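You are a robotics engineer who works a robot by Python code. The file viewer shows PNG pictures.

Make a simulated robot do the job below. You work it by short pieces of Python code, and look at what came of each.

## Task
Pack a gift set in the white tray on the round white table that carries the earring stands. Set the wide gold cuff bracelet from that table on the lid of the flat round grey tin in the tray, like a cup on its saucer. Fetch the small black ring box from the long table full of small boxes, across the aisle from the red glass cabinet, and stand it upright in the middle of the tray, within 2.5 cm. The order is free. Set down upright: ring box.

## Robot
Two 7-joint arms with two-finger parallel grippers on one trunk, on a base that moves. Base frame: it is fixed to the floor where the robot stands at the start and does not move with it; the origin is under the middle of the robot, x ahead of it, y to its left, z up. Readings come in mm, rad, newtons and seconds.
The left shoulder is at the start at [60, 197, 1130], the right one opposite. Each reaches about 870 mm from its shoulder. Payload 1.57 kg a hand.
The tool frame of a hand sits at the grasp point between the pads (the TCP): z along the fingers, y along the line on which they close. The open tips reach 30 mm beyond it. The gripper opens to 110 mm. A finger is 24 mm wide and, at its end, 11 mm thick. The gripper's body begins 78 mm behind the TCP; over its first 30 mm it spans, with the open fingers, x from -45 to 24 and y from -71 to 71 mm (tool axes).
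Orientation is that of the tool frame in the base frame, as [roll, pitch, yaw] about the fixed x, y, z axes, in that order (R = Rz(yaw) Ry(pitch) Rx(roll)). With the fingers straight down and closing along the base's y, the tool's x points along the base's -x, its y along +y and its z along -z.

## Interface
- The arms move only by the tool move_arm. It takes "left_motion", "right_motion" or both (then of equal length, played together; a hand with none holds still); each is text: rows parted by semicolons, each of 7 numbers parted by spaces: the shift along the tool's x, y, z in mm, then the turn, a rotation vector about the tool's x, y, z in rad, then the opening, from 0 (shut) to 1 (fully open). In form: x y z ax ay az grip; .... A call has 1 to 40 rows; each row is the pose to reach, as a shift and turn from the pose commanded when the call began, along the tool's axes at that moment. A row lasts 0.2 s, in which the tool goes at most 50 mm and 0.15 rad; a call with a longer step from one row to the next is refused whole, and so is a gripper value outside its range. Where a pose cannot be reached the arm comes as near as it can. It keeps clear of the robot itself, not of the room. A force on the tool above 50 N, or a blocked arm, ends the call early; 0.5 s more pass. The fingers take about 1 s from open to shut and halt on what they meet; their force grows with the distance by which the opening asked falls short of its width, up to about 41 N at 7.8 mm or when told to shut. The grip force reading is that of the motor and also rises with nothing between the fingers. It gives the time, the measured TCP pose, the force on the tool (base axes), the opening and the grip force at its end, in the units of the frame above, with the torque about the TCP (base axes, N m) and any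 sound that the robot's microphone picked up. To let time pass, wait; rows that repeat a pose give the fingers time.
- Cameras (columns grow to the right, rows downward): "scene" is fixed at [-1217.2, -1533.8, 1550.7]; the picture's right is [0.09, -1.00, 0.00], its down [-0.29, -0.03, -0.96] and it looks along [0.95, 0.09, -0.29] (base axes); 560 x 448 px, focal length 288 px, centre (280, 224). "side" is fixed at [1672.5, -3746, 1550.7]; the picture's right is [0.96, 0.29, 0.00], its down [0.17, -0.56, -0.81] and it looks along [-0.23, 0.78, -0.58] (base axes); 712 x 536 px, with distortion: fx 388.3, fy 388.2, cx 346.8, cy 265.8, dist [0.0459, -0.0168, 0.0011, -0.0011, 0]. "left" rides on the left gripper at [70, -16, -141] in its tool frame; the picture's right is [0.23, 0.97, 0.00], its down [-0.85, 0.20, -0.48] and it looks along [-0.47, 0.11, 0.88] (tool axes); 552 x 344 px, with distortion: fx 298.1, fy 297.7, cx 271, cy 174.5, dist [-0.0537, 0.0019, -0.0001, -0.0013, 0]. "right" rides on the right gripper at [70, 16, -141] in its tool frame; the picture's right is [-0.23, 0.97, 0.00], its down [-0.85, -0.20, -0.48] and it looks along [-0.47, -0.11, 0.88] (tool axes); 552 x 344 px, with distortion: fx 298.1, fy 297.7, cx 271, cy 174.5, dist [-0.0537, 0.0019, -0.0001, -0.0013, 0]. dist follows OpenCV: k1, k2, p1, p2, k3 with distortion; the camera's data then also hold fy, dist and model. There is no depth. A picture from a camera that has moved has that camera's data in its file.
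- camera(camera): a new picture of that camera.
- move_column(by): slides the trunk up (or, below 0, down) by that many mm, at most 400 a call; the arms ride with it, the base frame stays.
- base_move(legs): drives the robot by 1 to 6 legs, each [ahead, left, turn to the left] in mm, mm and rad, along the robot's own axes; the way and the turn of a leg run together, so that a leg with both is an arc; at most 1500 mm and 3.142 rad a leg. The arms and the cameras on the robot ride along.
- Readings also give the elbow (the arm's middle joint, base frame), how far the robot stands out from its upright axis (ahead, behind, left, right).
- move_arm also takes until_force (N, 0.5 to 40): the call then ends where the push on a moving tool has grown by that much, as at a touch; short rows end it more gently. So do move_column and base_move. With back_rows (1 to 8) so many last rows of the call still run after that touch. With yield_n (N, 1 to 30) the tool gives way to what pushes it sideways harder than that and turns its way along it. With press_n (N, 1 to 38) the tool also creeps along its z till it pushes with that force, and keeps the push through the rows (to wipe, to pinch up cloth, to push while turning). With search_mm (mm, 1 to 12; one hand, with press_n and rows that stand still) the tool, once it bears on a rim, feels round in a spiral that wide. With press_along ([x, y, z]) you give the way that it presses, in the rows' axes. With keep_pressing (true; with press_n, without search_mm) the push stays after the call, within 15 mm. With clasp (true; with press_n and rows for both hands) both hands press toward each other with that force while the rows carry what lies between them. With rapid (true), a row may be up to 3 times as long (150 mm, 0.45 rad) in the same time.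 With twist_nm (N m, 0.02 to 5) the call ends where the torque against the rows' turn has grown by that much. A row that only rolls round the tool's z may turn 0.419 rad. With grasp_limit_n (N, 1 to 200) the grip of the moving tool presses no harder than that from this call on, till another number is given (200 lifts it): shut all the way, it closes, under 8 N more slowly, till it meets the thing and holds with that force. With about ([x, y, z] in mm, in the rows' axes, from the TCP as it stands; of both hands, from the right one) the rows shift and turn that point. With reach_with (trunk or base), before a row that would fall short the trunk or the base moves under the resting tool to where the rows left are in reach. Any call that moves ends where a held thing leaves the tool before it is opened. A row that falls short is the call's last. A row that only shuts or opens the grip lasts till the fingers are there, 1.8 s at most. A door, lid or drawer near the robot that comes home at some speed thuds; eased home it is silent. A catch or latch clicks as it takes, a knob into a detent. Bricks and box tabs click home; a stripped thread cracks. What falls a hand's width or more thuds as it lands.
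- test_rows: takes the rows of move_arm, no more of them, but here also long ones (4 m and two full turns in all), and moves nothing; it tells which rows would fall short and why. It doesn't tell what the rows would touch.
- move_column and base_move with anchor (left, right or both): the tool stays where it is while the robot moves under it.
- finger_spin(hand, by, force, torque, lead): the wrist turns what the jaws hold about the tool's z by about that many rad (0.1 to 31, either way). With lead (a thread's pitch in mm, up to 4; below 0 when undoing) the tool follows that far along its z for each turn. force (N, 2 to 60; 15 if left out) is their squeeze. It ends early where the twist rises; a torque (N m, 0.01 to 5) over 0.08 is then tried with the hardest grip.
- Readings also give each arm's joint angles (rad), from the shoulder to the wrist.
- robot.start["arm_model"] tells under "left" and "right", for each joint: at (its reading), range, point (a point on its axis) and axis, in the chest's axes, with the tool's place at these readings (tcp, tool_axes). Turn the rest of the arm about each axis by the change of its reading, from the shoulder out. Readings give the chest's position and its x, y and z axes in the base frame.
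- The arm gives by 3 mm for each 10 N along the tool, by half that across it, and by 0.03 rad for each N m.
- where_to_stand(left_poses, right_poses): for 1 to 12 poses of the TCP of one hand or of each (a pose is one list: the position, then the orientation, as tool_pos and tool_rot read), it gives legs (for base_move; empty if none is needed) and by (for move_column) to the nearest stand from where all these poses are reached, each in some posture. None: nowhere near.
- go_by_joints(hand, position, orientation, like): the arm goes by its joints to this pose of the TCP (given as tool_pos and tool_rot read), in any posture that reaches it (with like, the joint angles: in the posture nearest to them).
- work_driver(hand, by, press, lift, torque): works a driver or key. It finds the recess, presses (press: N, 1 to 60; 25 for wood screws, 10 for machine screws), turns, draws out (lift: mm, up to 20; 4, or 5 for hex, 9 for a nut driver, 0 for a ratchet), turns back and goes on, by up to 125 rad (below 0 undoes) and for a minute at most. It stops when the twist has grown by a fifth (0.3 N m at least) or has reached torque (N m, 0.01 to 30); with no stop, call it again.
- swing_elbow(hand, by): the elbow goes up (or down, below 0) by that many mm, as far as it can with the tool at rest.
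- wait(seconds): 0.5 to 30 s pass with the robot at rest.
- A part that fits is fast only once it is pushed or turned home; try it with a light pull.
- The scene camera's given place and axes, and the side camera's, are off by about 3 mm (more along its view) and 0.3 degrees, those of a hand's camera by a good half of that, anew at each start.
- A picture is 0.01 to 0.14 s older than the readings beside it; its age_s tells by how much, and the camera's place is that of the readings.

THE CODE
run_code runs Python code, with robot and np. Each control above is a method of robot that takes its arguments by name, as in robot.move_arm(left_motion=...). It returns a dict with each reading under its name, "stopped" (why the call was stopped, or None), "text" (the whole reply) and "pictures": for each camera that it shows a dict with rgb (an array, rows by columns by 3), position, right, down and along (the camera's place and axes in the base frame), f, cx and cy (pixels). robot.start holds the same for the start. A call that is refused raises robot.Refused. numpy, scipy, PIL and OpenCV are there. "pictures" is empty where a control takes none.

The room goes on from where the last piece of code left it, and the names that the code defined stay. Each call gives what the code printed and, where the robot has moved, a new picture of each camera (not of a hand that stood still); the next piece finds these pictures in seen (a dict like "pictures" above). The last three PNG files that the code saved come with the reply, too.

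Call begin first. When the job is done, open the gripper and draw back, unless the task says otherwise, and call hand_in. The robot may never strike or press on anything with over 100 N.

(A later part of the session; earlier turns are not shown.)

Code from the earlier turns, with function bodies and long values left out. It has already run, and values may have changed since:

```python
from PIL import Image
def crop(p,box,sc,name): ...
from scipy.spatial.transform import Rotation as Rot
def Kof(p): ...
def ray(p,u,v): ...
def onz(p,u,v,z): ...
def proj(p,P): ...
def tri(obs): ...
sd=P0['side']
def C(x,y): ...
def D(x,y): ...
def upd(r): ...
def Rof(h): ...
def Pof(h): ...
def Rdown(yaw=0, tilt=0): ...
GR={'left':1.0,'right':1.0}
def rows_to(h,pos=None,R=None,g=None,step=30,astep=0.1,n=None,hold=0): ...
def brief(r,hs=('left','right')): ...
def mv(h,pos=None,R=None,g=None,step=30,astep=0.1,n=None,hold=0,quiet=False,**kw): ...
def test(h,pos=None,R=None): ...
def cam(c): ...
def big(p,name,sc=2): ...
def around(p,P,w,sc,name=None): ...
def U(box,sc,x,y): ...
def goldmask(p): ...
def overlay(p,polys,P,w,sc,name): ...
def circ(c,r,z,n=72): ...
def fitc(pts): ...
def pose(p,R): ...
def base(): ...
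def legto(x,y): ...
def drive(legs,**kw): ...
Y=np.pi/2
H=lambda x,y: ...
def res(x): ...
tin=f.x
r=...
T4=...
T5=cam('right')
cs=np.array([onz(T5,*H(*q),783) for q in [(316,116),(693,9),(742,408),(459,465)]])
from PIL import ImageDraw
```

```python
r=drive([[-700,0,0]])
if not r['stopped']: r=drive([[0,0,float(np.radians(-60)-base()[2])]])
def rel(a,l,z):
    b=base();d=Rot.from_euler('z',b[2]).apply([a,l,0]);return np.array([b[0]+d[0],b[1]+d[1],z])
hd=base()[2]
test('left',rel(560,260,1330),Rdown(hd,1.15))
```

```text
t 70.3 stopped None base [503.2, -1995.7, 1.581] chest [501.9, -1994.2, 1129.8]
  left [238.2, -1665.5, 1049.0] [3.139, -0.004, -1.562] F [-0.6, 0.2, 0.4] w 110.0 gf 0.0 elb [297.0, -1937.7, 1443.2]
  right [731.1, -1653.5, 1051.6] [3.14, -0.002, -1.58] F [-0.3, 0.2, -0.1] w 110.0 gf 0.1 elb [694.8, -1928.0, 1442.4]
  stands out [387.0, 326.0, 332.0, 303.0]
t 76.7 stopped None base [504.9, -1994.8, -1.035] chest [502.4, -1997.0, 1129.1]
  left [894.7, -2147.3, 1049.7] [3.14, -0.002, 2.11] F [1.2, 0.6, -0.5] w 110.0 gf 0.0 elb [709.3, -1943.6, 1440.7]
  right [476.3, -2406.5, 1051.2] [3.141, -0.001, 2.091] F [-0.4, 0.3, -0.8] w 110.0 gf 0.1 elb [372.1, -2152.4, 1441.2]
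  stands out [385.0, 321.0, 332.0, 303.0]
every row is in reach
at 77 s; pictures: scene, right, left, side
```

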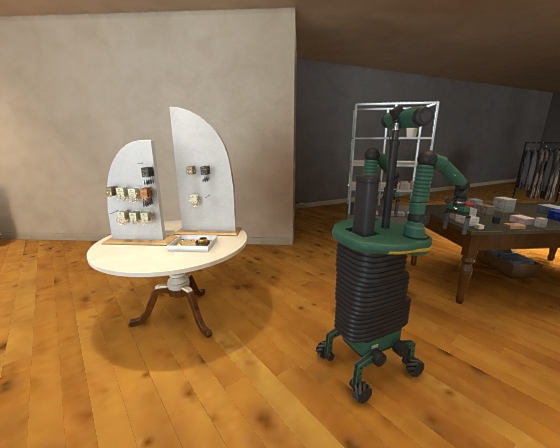

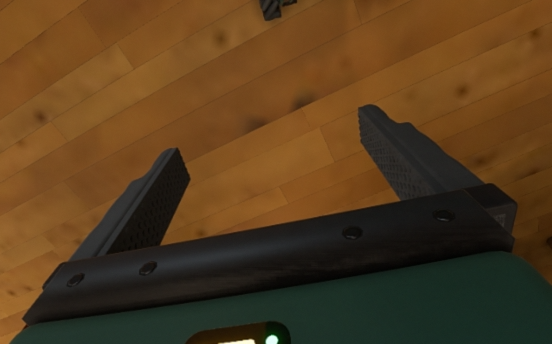

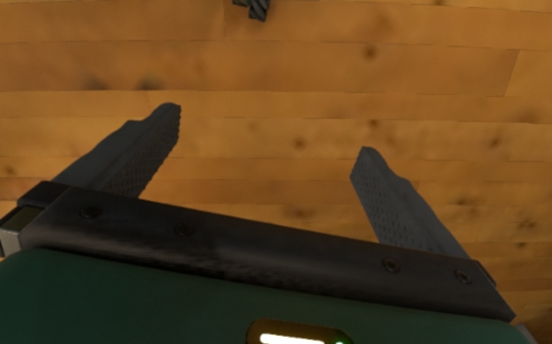

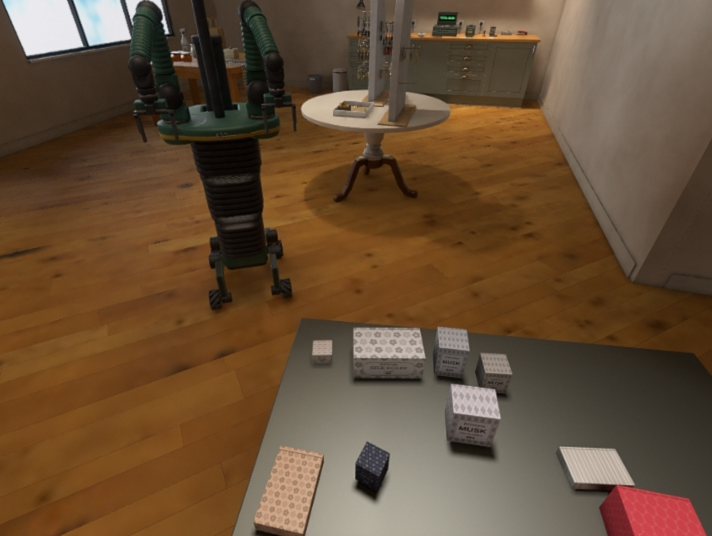

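```python
mv('left',rel(560,260,1330),Rdown(hd,1.05),step=30,astep=0.1,hold=2)
L1=cam('left')
def flip(p,name,sc=2):
    Image.fromarray(p['rgb']).rotate(180).resize((552*sc,344*sc),Image.LANCZOS).save(name)
flip(L1,'a.png')
mv('left',rel(560,200,1330),Rdown(hd-0.6,1.05),step=30,astep=0.1,hold=2)
L2=cam('left');flip(L2,'b.png')
```

```text
t 80.6 stopped None base [504.9, -1994.8, -1.035] chest [502.5, -1996.7, 1129.1]
  left [1015.9, -2343.5, 1330.2] [3.139, 1.045, 2.105] F [-0.4, -0.4, 0.0] w 110.0 gf 0.1 elb [701.9, -1926.1, 1441.0]
t 82.6 stopped None base [504.9, -1994.8, -1.035] chest [502.7, -1996.8, 1129.1]
  left [961.0, -2373.2, 1331.6] [3.141, 1.052, 1.507] F [-0.3, -0.7, -0.2] w 110.0 gf 0.0 elb [729.2, -1966.1, 1441.6]
at 83 s; pictures: scene, left, side, a.png, b.png
```

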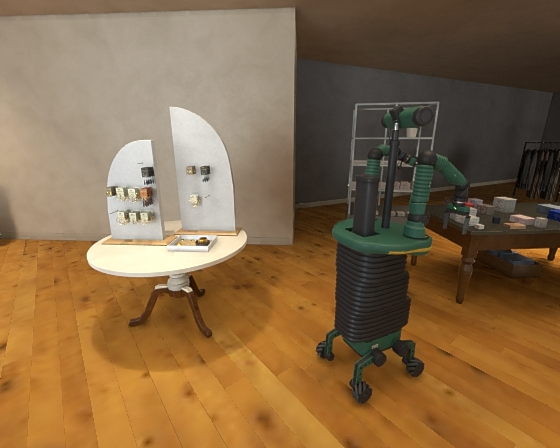

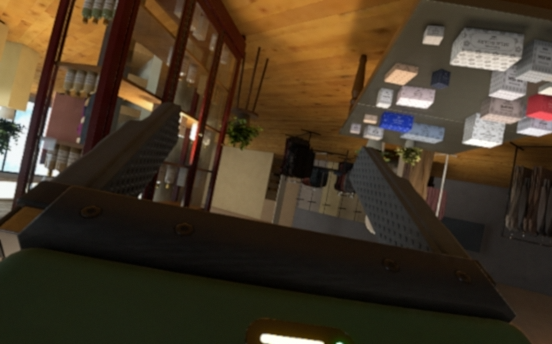

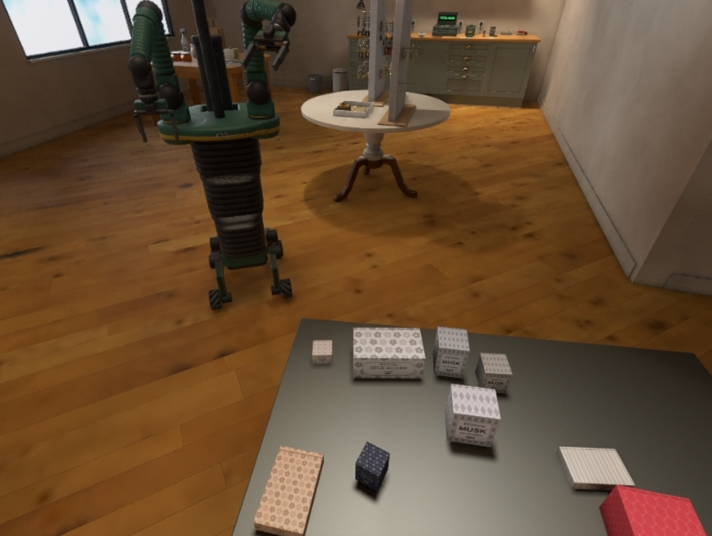

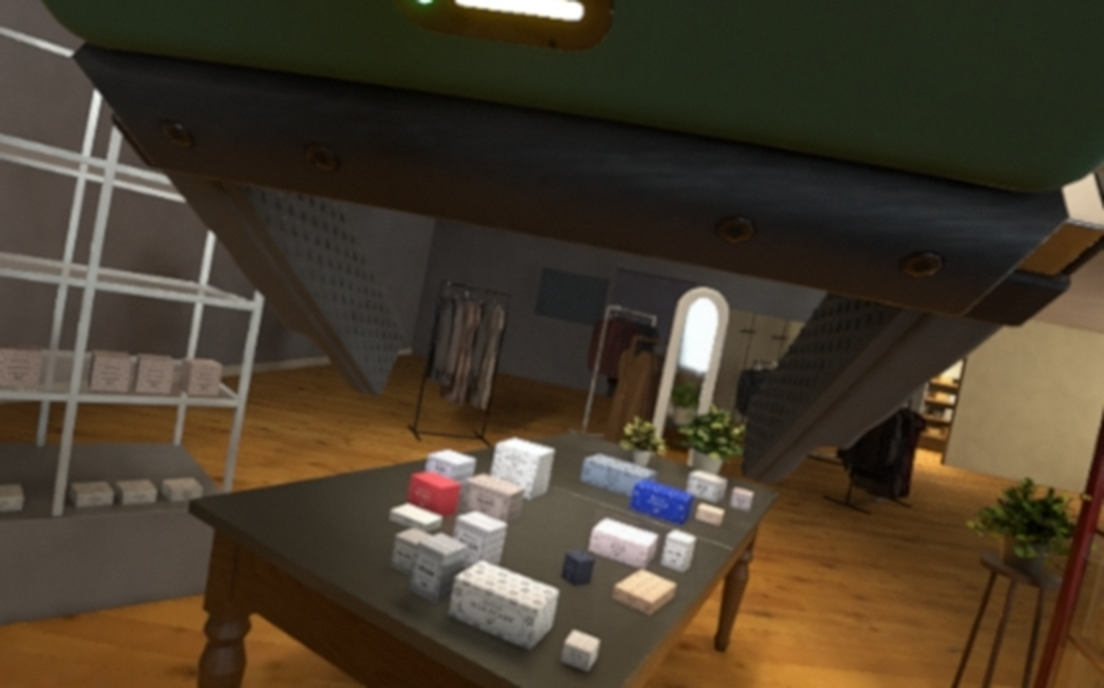

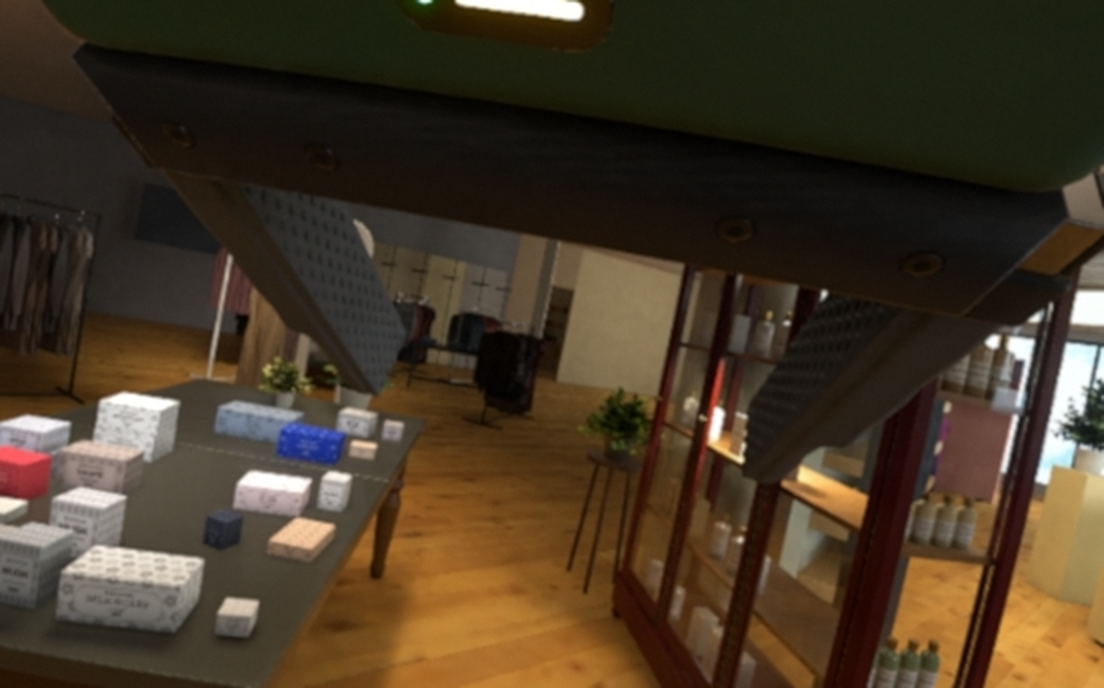

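```python
F=lambda x,y:(551-(x/2-.25),343-(y/2-.25))
mv('left',rel(520,200,1280),Rdown(hd-0.85,0.65),step=30,astep=0.1,hold=2)
L3=cam('left');flip(L3,'a.png')
print('cab far corner',onz(L2,*F(616,615),0), 'plant stand',onz(L2,*F(585,594),0))
print('table edge',[onz(L2,*F(*q),760) for q in [(425,423),(270,683)]])
```

```text
t 84.4 stopped None base [504.9, -1994.8, -1.035] chest [504.8, -1997.3, 1129.5]
  left [941.6, -2339.6, 1278.3] [3.139, 0.658, 1.254] F [0.9, 0.3, 0.4] w 110.0 gf 0.1 elb [743.1, -2008.0, 1438.2]
cab far corner [  552.3 -5038.      0. ] plant stand [  706.1 -5192.6     0. ]
table edge [array([ 1600.1, -4872.3,   760. ]), array([ 1294.6, -2995.8,   760. ])]
at 84 s; pictures: scene, left, side, a.png
```

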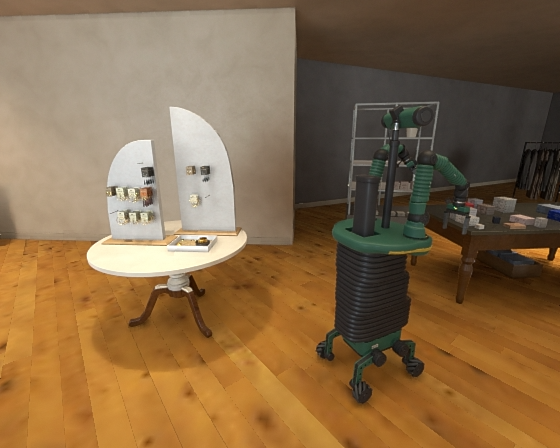

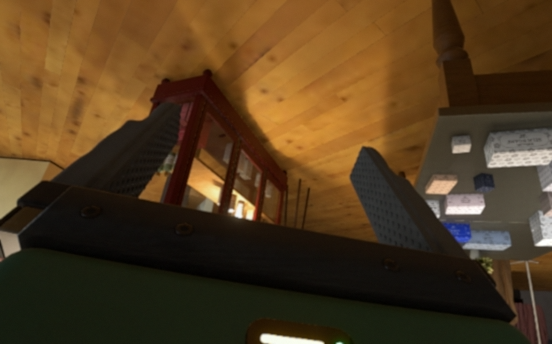

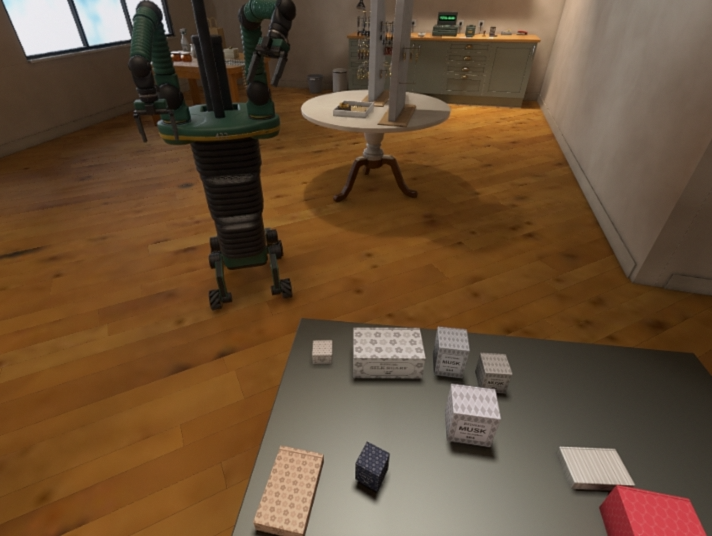

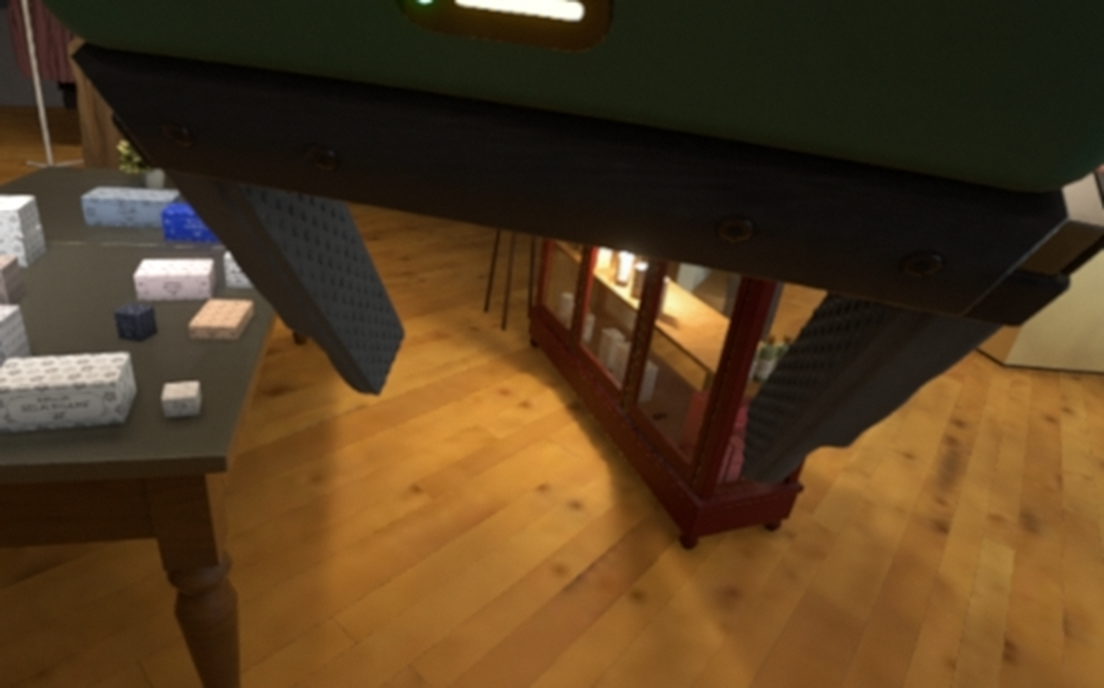

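```python
for q in [(689,547),(773,530),(534,347)]: print(onz(L3,*F(*q),0))
print(onz(L3,*F(226,458),760))
# box top corners from side camera
bt=np.array([onz(sd,*U((330,420),10,*q),813) for q in [(370,212),(597,335),(487,560),(256,437)]]);print(bt,bt.mean(0))
for i in range(4):
    d=bt[(i+1)%4]-bt[i];print(np.linalg.norm(d),np.degrees(np.arctan2(d[1],d[0])))
```

```text
[  178.2 -3575.8     0. ]
[ -160.6 -3655.5     0. ]
[  557.6 -4996.3     0. ]
[ 1298.9 -2968.6   760. ]
[[ 1588.  -3323.7   813. ]
 [ 1636.1 -3335.1   813. ]
 [ 1625.  -3382.1   813. ]
 [ 1578.2 -3372.7   813. ]] [ 1606.8 -3353.4   813. ]
49.44117078119234 -13.29482965462108
48.36287558252837 -103.31263734334404
47.76431661538121 168.664419879787
50.02441935245049 78.64089972804898
at 84 s; pictures: none, as the robot has not moved
```

```python
mv('left',rel(330,260,1060),Rdown(hd),step=30,astep=0.1,hold=1)
r=drive([[0,0,float(np.radians(9)-base()[2])]])
if not r['stopped']: r=drive([legto(800,-3270)])
if not r['stopped']: r=drive([legto(1005,-3245)])
```

```text
t 87.7 stopped None base [504.9, -1994.8, -1.035] chest [504.4, -1996.8, 1129.5]
  left [900.1, -2146.8, 1060.6] [3.141, -0.001, 2.107] F [-0.4, -0.9, 0.8] w 110.0 gf 0.0 elb [717.0, -1934.5, 1440.8]
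t 91.0 stopped None base [502.1, -1992.3, 0.168] chest [503.2, -1995.5, 1129.8]
  left [786.3, -1680.3, 1062.5] [3.141, -0.002, -2.98] F [0.2, -0.5, 0.5] w 110.0 gf 0.1 elb [522.3, -1773.3, 1441.8]
  right [875.0, -2168.5, 1051.1] [-3.141, 0.001, -2.993] F [0.4, 0.1, -0.9] w 110.0 gf 0.1 elb [600.4, -2176.3, 1443.1]
  stands out [385.0, 322.0, 336.0, 302.0]
t 97.9 stopped None base [788.3, -3283.0, 0.155] chest [792.9, -3279.1, 1129.4]
  left [1078.7, -2967.4, 1061.0] [3.141, -0.003, -2.987] F [0.2, 0.0, 0.2] w 110.0 gf 0.0 elb [815.3, -3062.2, 1442.4]
  right [1162.9, -3455.4, 1052.2] [3.141, 0.0, -3.003] F [-0.4, 1.1, -0.7] w 110.0 gf 0.0 elb [887.9, -3463.2, 1443.7]
  stands out [386.0, 322.0, 337.0, 304.0]
t 100.2 stopped None base [1008.8, -3242.7, 0.155] chest [1008.4, -3242.3, 1129.6]
  left [1293.9, -2932.6, 1062.2] [3.141, -0.001, -2.992] F [0.0, 0.8, 0.2] w 110.0 gf 0.0 elb [1030.4, -3022.6, 1438.7]
  right [1376.3, -3421.4, 1050.9] [3.141, 0.0, -3.006] F [0.2, 0.1, 0.0] w 110.0 gf 0.0 elb [1101.1, -3424.9, 1441.4]
  stands out [384.0, 332.0, 336.0, 305.0]
at 100 s; pictures: scene, right, left, side
```

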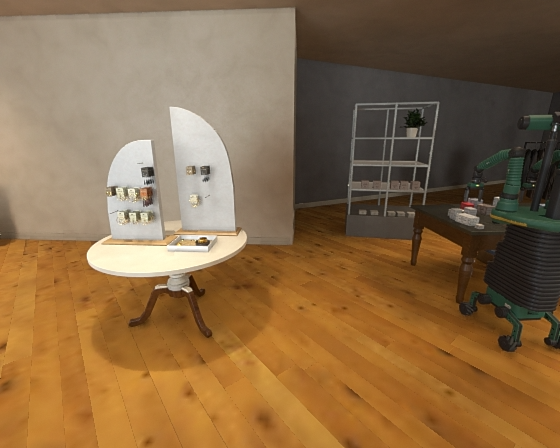

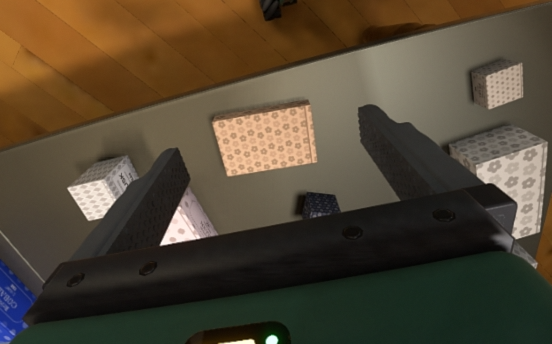

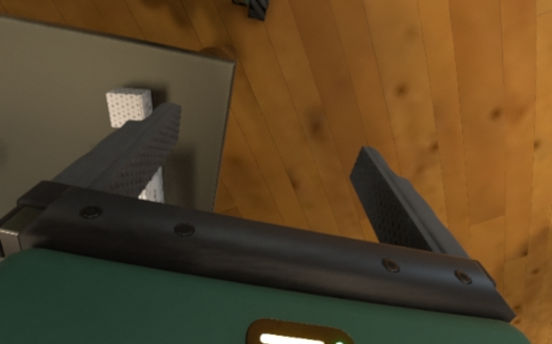

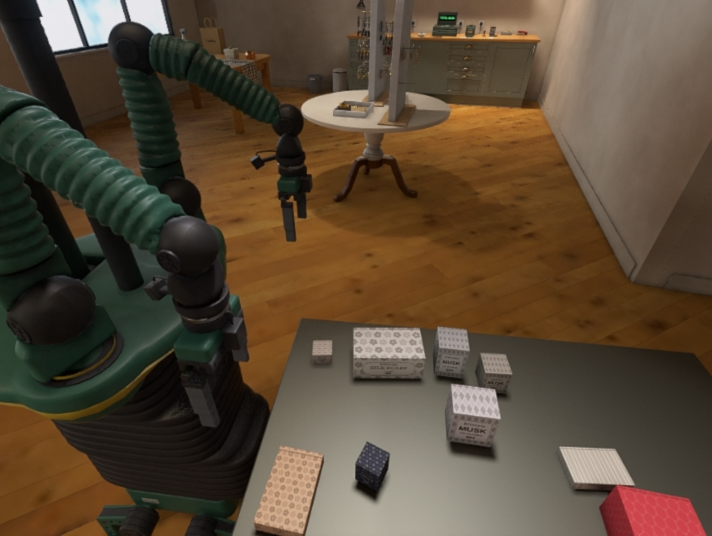

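```python
yb=np.radians(-12)
test('right',[1607,-3353,930],Rdown(yb))
mv('right',[1550,-3345,930],Rdown(yb),step=25,hold=2);B1=cam('right')
mv('right',[1607,-3353,900],Rdown(yb),step=20,hold=2);B2=cam('right')
bb=bt.copy();bb[:,2]=760
overlay(B1,[bt,bb],bt.mean(0),60,7,'a.png');overlay(B2,[bt,bb],bt.mean(0),60,7,'b.png')
```

```text
every row is in reach
t 103.0 stopped None base [1008.5, -3242.8, 0.155] chest [1008.4, -3243.7, 1128.3]
  right [1550.9, -3344.3, 929.7] [-3.141, 0.002, 2.932] F [0.0, -0.3, 0.2] w 110.0 gf 0.0 elb [1308.5, -3410.5, 1359.9]
t 104.7 stopped None base [1008.5, -3242.8, 0.155] chest [1008.6, -3243.7, 1128.3]
  right [1607.2, -3354.3, 898.2] [-3.141, 0.002, 2.932] F [-0.7, 0.4, -0.6] w 110.0 gf 0.0 elb [1348.3, -3409.0, 1312.8]
a.png (227, 101, 347, 221) 7
b.png (213, 55, 333, 175) 7
at 105 s; pictures: scene, right, side, a.png, b.png
```

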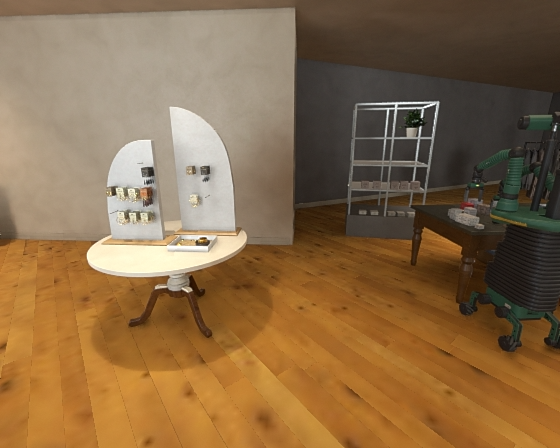

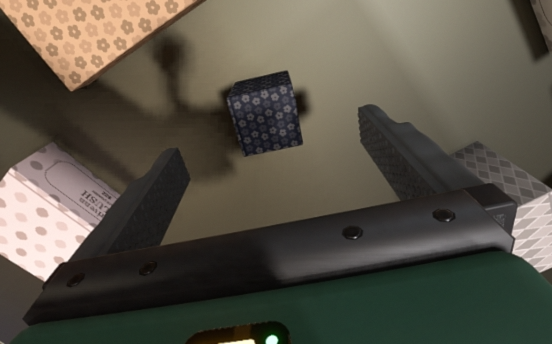

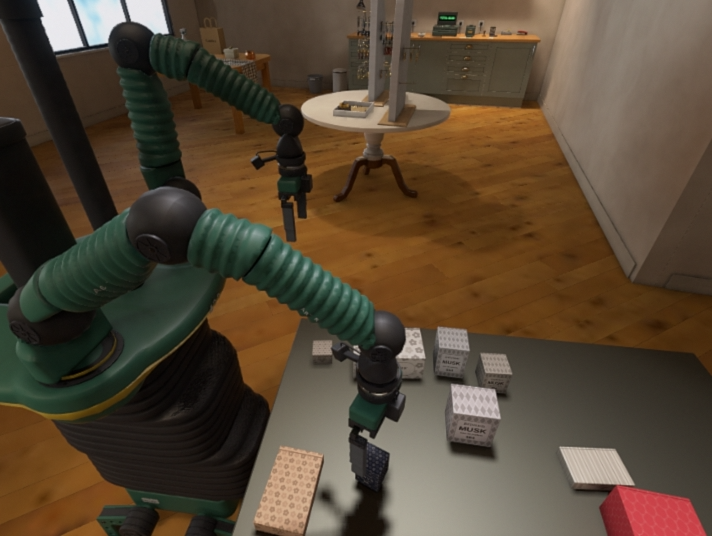

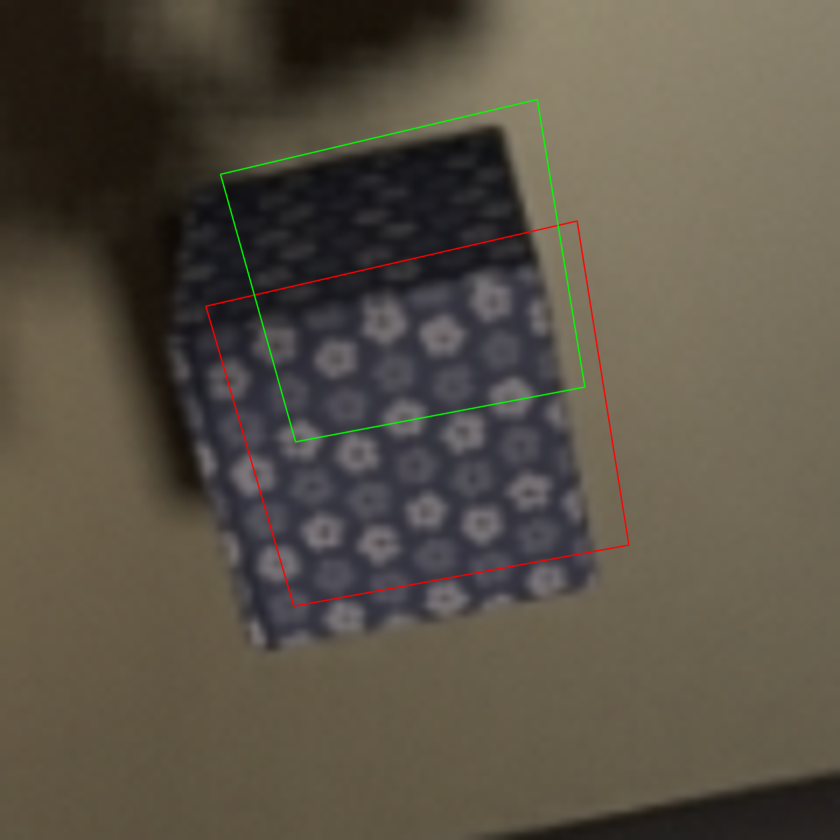

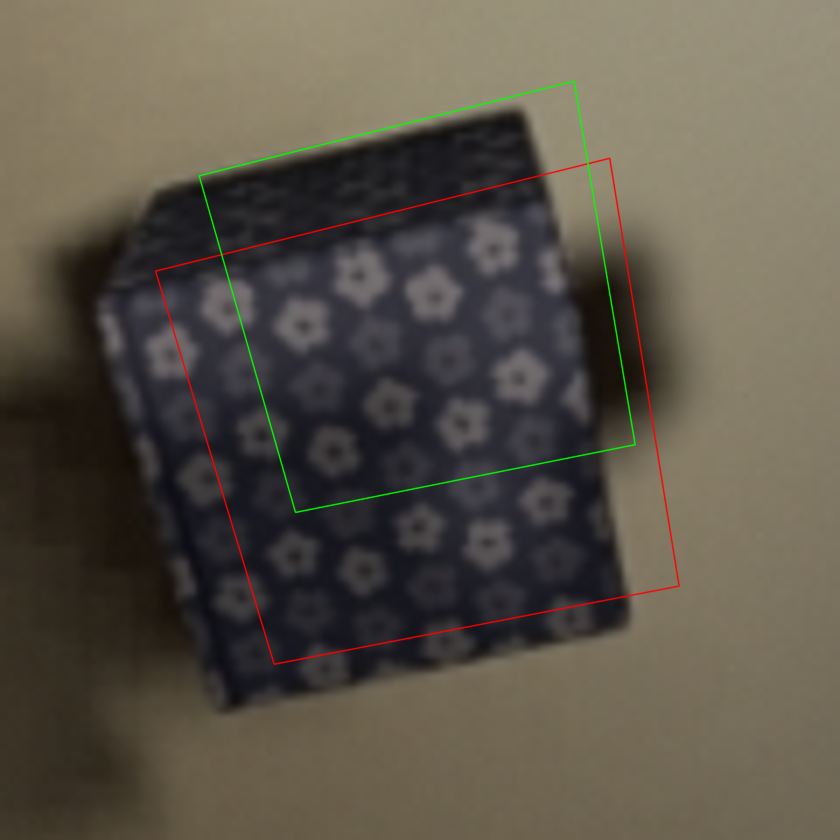

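```python
k1,k2=(227,101),(213,55)
top=[]
for a,b in [((166,335),(96,298)),((537,262),(550,203)),((598,586),(632,626)),((254,652),(216,714))]:
    X,e=tri([(B1,*U(k1,7,*a)),(B2,*U(k2,7,*b))]);print(X,e);top.append(X)
top=np.array(top);print(top.mean(0))
for i in range(4):
    d=top[(i+1)%4]-top[i];print(np.linalg.norm(d),np.degrees(np.arctan2(d[1],d[0])))
for a,b in [((190,190),(152,192)),((500,124),(522,107))]:
    print('bottom',tri([(B1,*U(k1,7,*a)),(B2,*U(k2,7,*b))]))
for a,b in [((384,321),(361,275)),((482,523),(488,543)),((322,531),(293,553))]:
    print('flower',tri([(B1,*U(k1,7,*a)),(B2,*U(k2,7,*b))]))
im=Image.fromarray(sd['rgb']).crop((350,435,395,500)); a=np.array(im).astype(float); a=np.clip(255*(a/120)**0.7,0,255).astype(np.uint8)
Image.fromarray(a).resize((45*14,65*14),Image.BICUBIC).save('a.png')
```

```text
[ 1576.6 -3377.6   821.5] [0.3, 0.3]
[ 1588.3 -3330.6   820. ] [0.5, 0.5]
[ 1633.7 -3340.7   824.6] [0.4, 0.4]
[ 1623.9 -3387.9   823.5] [0.4, 0.4]
[ 1605.6 -3359.2   822.4]
48.414010449170135 76.08088282667883
46.69214620341768 -12.489719553458391
48.28081847557235 -101.68863491371891
48.386699901207194 167.64049201988212
bottom (array([ 1576.6, -3377.4,   766.6]), [0.6, 0.6])
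bottom (array([ 1587.3, -3330.5,   765.8]), [0.4, 0.4])
flower (array([ 1585.9, -3351.1,   823.9]), [0.4, 0.4])
flower (array([ 1617.9, -3351.2,   824.6]), [0.4, 0.4])
flower (array([ 1609.7, -3370.9,   824.9]), [0.4, 0.4])
at 105 s; pictures: a.png
```

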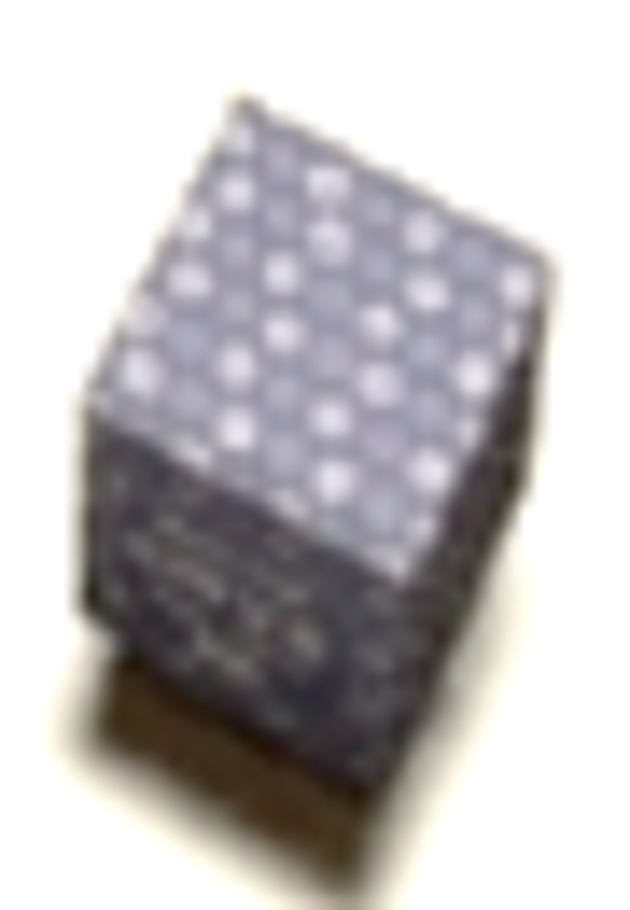

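```python
bc=np.array([1605.5,-3359.2]);yb=np.radians(-12.6)
mv('right',[*bc,865],Rdown(yb),step=10,hold=2)
tp=top.copy();tp[:,2]=823
B3=cam('right');overlay(B3,[tp],tp.mean(0),70,6,'a.png')
```

```text
t 106.1 stopped None base [1008.6, -3242.8, 0.155] chest [1008.1, -3243.8, 1128.3]
  right [1604.8, -3358.7, 866.0] [-3.14, -0.002, 2.921] F [0.1, -0.9, -0.2] w 110.0 gf 0.1 elb [1359.5, -3411.0, 1300.2]
a.png (200, 68, 340, 208) 6
at 106 s; pictures: scene, right, side, a.png
```

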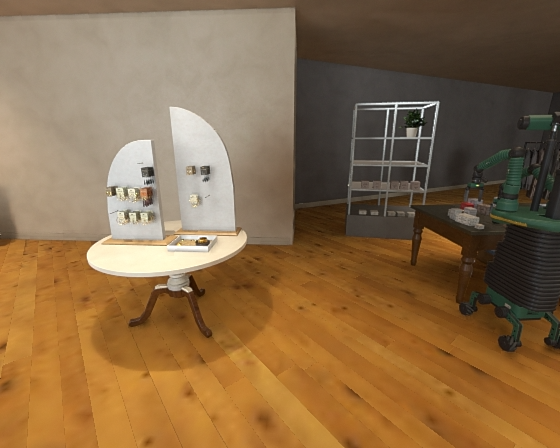

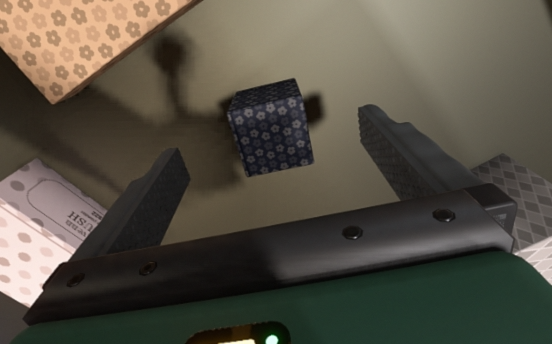

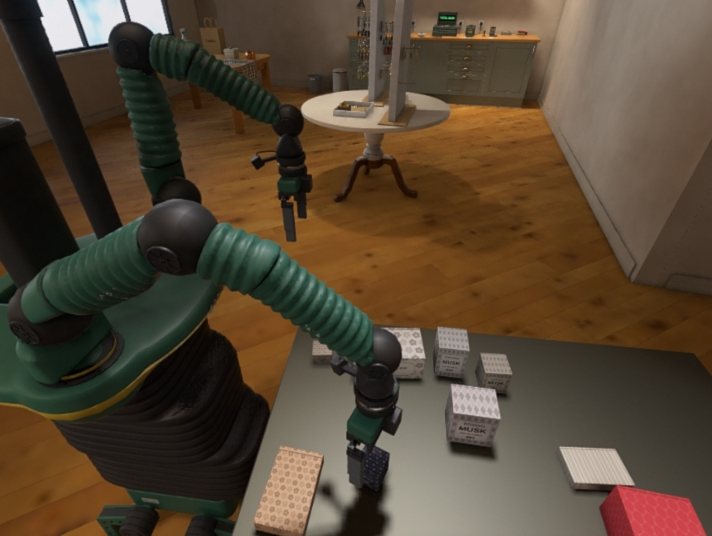

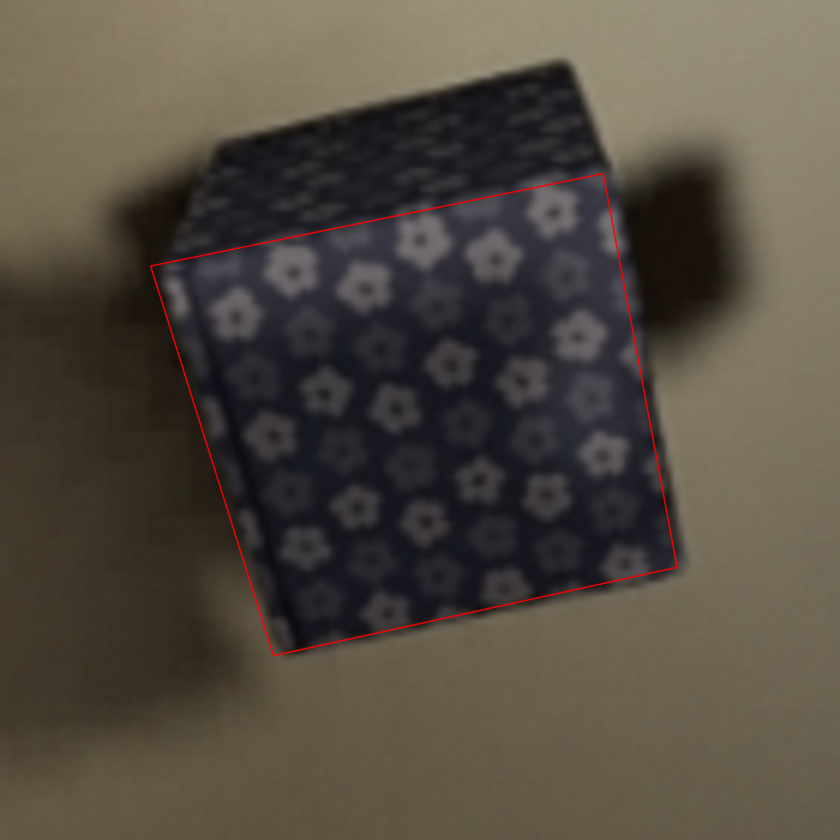

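```python
r=mv('right',[1605.8,-3358.6,808],Rdown(yb),g=0.85,step=10,hold=1,until_force=5)
B4=cam('right');overlay(B4,[tp],tp.mean(0),90,5,'a.png')
if not r['stopped']:
    r=mv('right',None,None,g=0,n=1,hold=4,grasp_limit_n=13)
    B5=cam('right');overlay(B5,[tp],tp.mean(0),90,5,'b.png')
```

```text
t 109.0 stopped None base [1008.6, -3242.8, 0.155] chest [1008.1, -3243.8, 1128.3]
  right [1605.2, -3359.0, 809.3] [3.141, 0.002, 2.921] F [-0.3, -0.2, 1.0] w 94.9 gf 0.0 elb [1377.2, -3406.2, 1263.9]
a.png (178, 90, 358, 270) 5
t 113.8 stopped None base [1008.6, -3242.8, 0.155] chest [1008.0, -3243.6, 1128.3]
  right [1606.4, -3358.4, 809.2] [3.139, 0.0, 2.922] F [-0.9, 0.9, 1.9] w 49.0 gf 10.9 elb [1377.6, -3409.7, 1262.7]
b.png (180, 87, 360, 267) 5
at 114 s; pictures: scene, right, side, a.png, b.png
```

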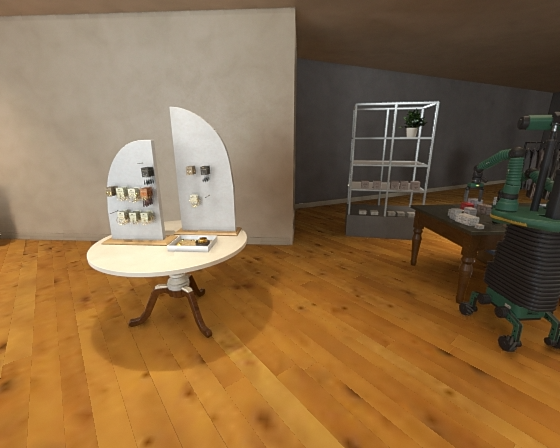

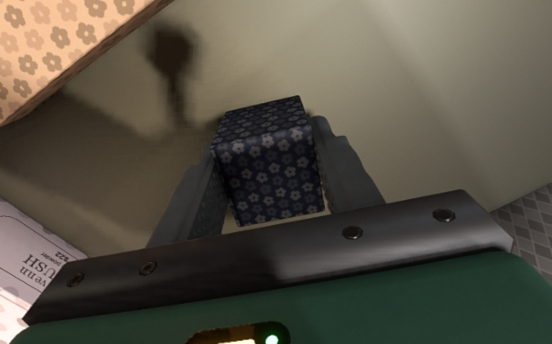

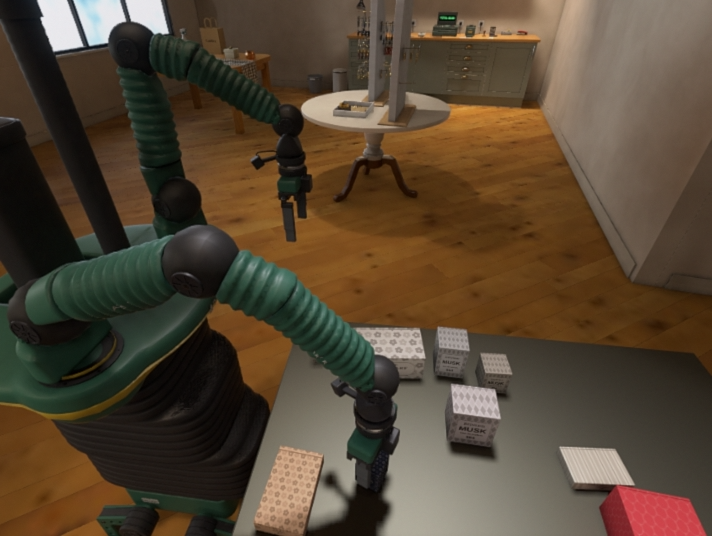

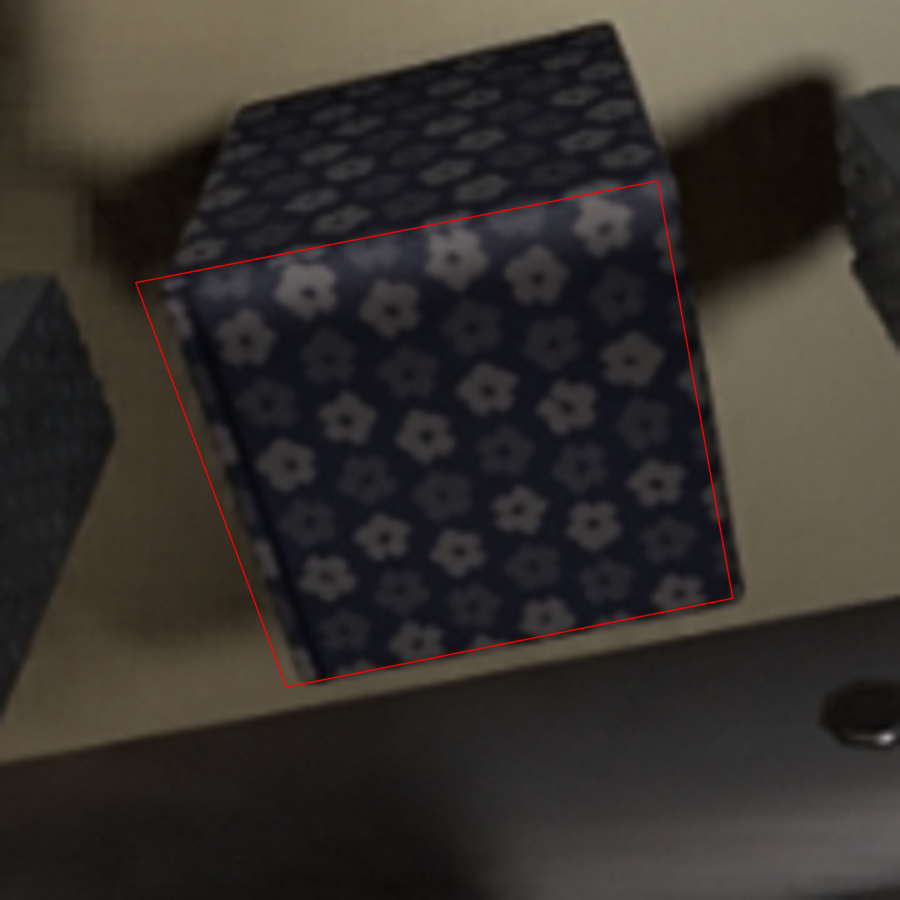

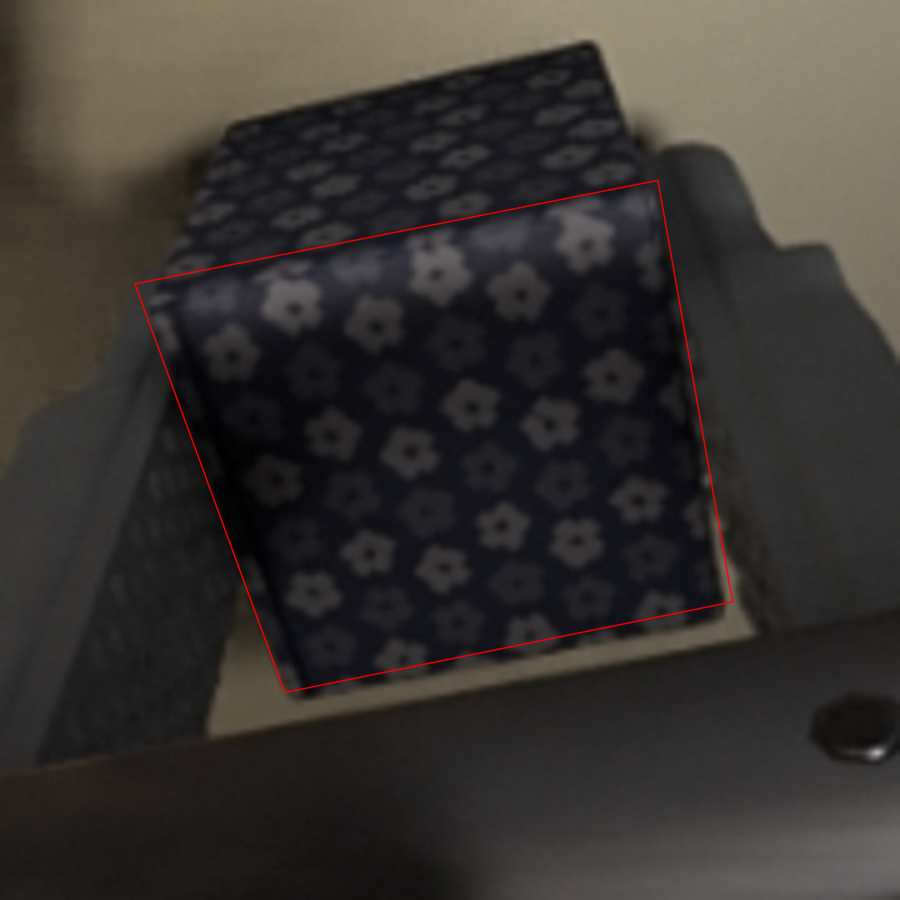

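```python
r=mv('right',[1606,-3358.6,850],Rdown(yb),step=8)
r=mv('right',[1590,-3360,960],Rdown(yb),step=20)
hd=base()[2]
r=mv('right',rel(400,-240,1000),Rdown(hd),step=20,astep=0.06,hold=2)
w=upd(robot.wait(seconds=1));brief(w,('right',))
B6=cam('right');big(B6,'a.png')
```

```text
t 115.3 stopped None base [1008.6, -3242.8, 0.155] chest [1008.2, -3243.8, 1128.3]
  right [1605.0, -3359.2, 851.1] [3.139, 0.0, 2.922] F [-0.7, 0.8, 0.7] w 49.0 gf 11.0 elb [1364.5, -3406.5, 1286.9]
t 116.8 stopped None base [1008.6, -3242.8, 0.155] chest [1007.8, -3243.6, 1128.7]
  right [1592.5, -3360.7, 958.0] [3.138, 0.002, 2.922] F [0.2, -0.8, -0.1] w 49.0 gf 10.7 elb [1319.0, -3413.7, 1348.7]
t 119.5 stopped None base [1008.6, -3242.8, 0.155] chest [1007.9, -3243.0, 1129.5]
  right [1439.9, -3416.2, 1002.3] [-3.14, -0.003, -2.992] F [-0.1, -0.3, -0.9] w 49.0 gf 10.7 elb [1188.0, -3439.1, 1430.8]
t 120.5 stopped None base [1008.6, -3242.8, 0.155] chest [1008.1, -3243.0, 1129.5]
  right [1440.3, -3416.1, 1002.3] [-3.14, -0.003, -2.992] F [0.0, 0.1, -0.8] w 49.0 gf 11.5 elb [1188.0, -3439.1, 1430.8]
at 120 s; pictures: scene, right, side, a.png
```

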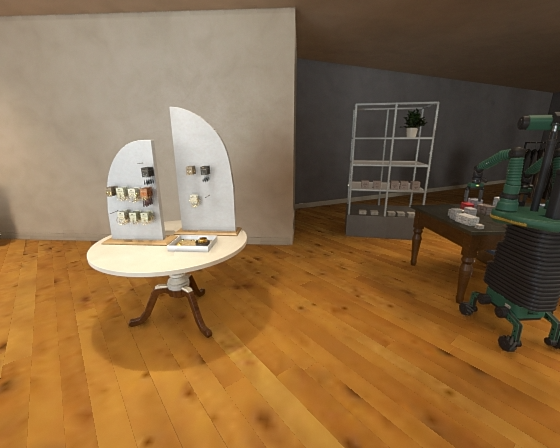

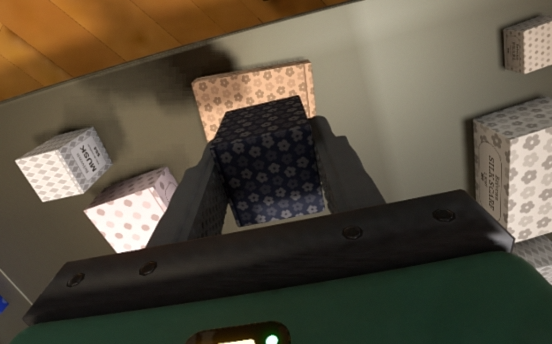

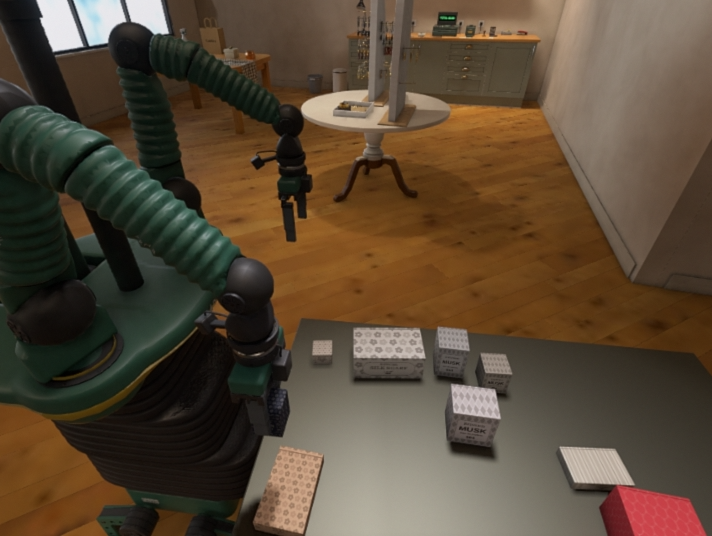

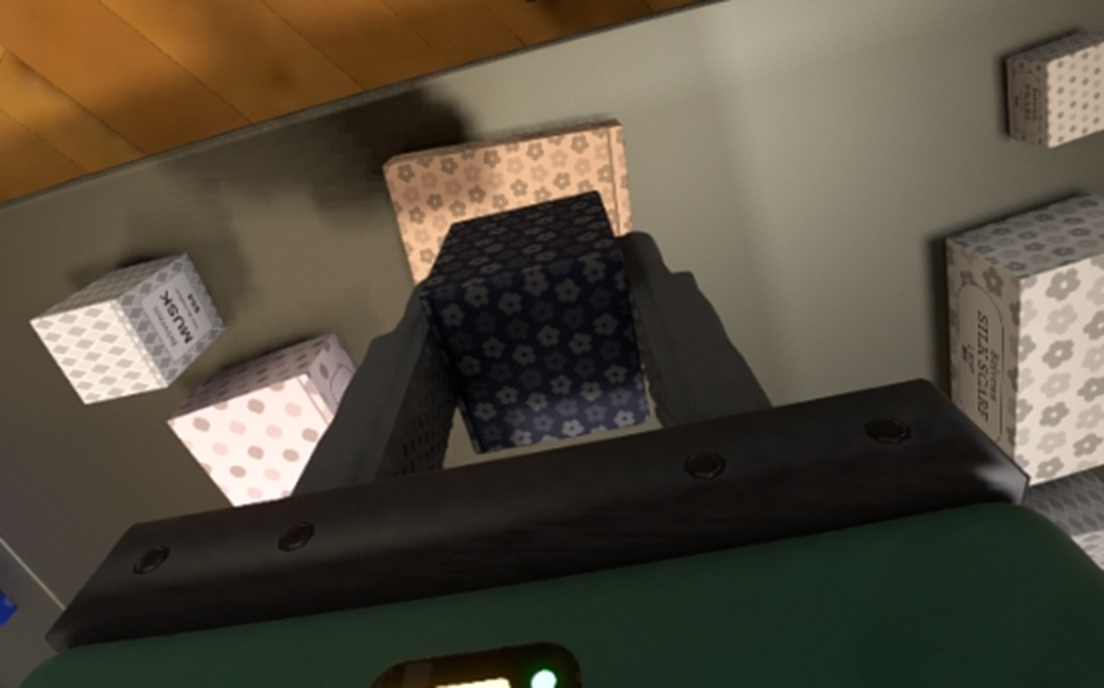

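```python
r=drive([[-200,0,0]])
if not r['stopped']: r=drive([legto(560,-2200)])
if not r['stopped']: r=drive([[0,0,float(np.pi/2-base()[2])]])
if not r['stopped']: r=drive([legto(495,-1480)])
```

```text
t 122.5 stopped None base [814.8, -3276.4, 0.149] chest [811.7, -3273.6, 1127.7]
  left [1099.2, -2964.3, 1062.2] [3.141, 0.0, -2.994] F [-1.2, -0.4, -0.1] w 110.0 gf 0.1 elb [834.7, -3053.6, 1441.3]
  right [1243.1, -3448.8, 1001.5] [-3.14, -0.002, -2.994] F [0.0, -0.3, 0.3] w 49.0 gf 10.9 elb [995.1, -3469.6, 1428.5]
  stands out [446.0, 332.0, 335.0, 306.0]
t 128.5 stopped None base [546.6, -2177.5, 0.164] chest [547.9, -2184.8, 1128.5]
  left [832.1, -1869.7, 1061.2] [3.138, -0.002, -2.978] F [-0.4, -0.1, -0.1] w 110.0 gf 0.0 elb [566.5, -1961.7, 1442.7]
  right [983.2, -2351.1, 1000.2] [3.14, -0.005, -2.977] F [-0.2, -0.3, -1.1] w 49.0 gf 10.7 elb [729.2, -2375.0, 1427.6]
  stands out [448.0, 332.0, 334.0, 303.0]
t 132.2 stopped None base [547.8, -2183.7, 1.555] chest [546.2, -2181.2, 1127.9]
  left [285.6, -1847.0, 1061.4] [3.142, -0.002, -1.584] F [-0.2, 0.0, -0.5] w 110.0 gf 0.1 elb [332.1, -2124.9, 1442.2]
  right [786.8, -1781.8, 999.6] [-3.139, -0.004, -1.584] F [-0.4, 0.2, -0.1] w 49.0 gf 11.2 elb [772.7, -2034.3, 1428.6]
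  stands out [448.0, 318.0, 336.0, 305.0]
t 135.9 stopped None base [492.7, -1476.0, 1.558] chest [490.7, -1470.5, 1128.0]
  left [230.4, -1137.6, 1060.7] [3.14, -0.004, -1.584] F [-0.1, 0.7, -0.5] w 110.0 gf 0.1 elb [278.0, -1419.1, 1443.2]
  right [731.6, -1073.2, 1000.8] [-3.139, -0.006, -1.585] F [-0.3, 0.2, -0.2] w 49.0 gf 11.1 elb [711.1, -1326.4, 1429.6]
  stands out [449.0, 322.0, 336.0, 304.0]
at 136 s; pictures: scene, right, left, side
```

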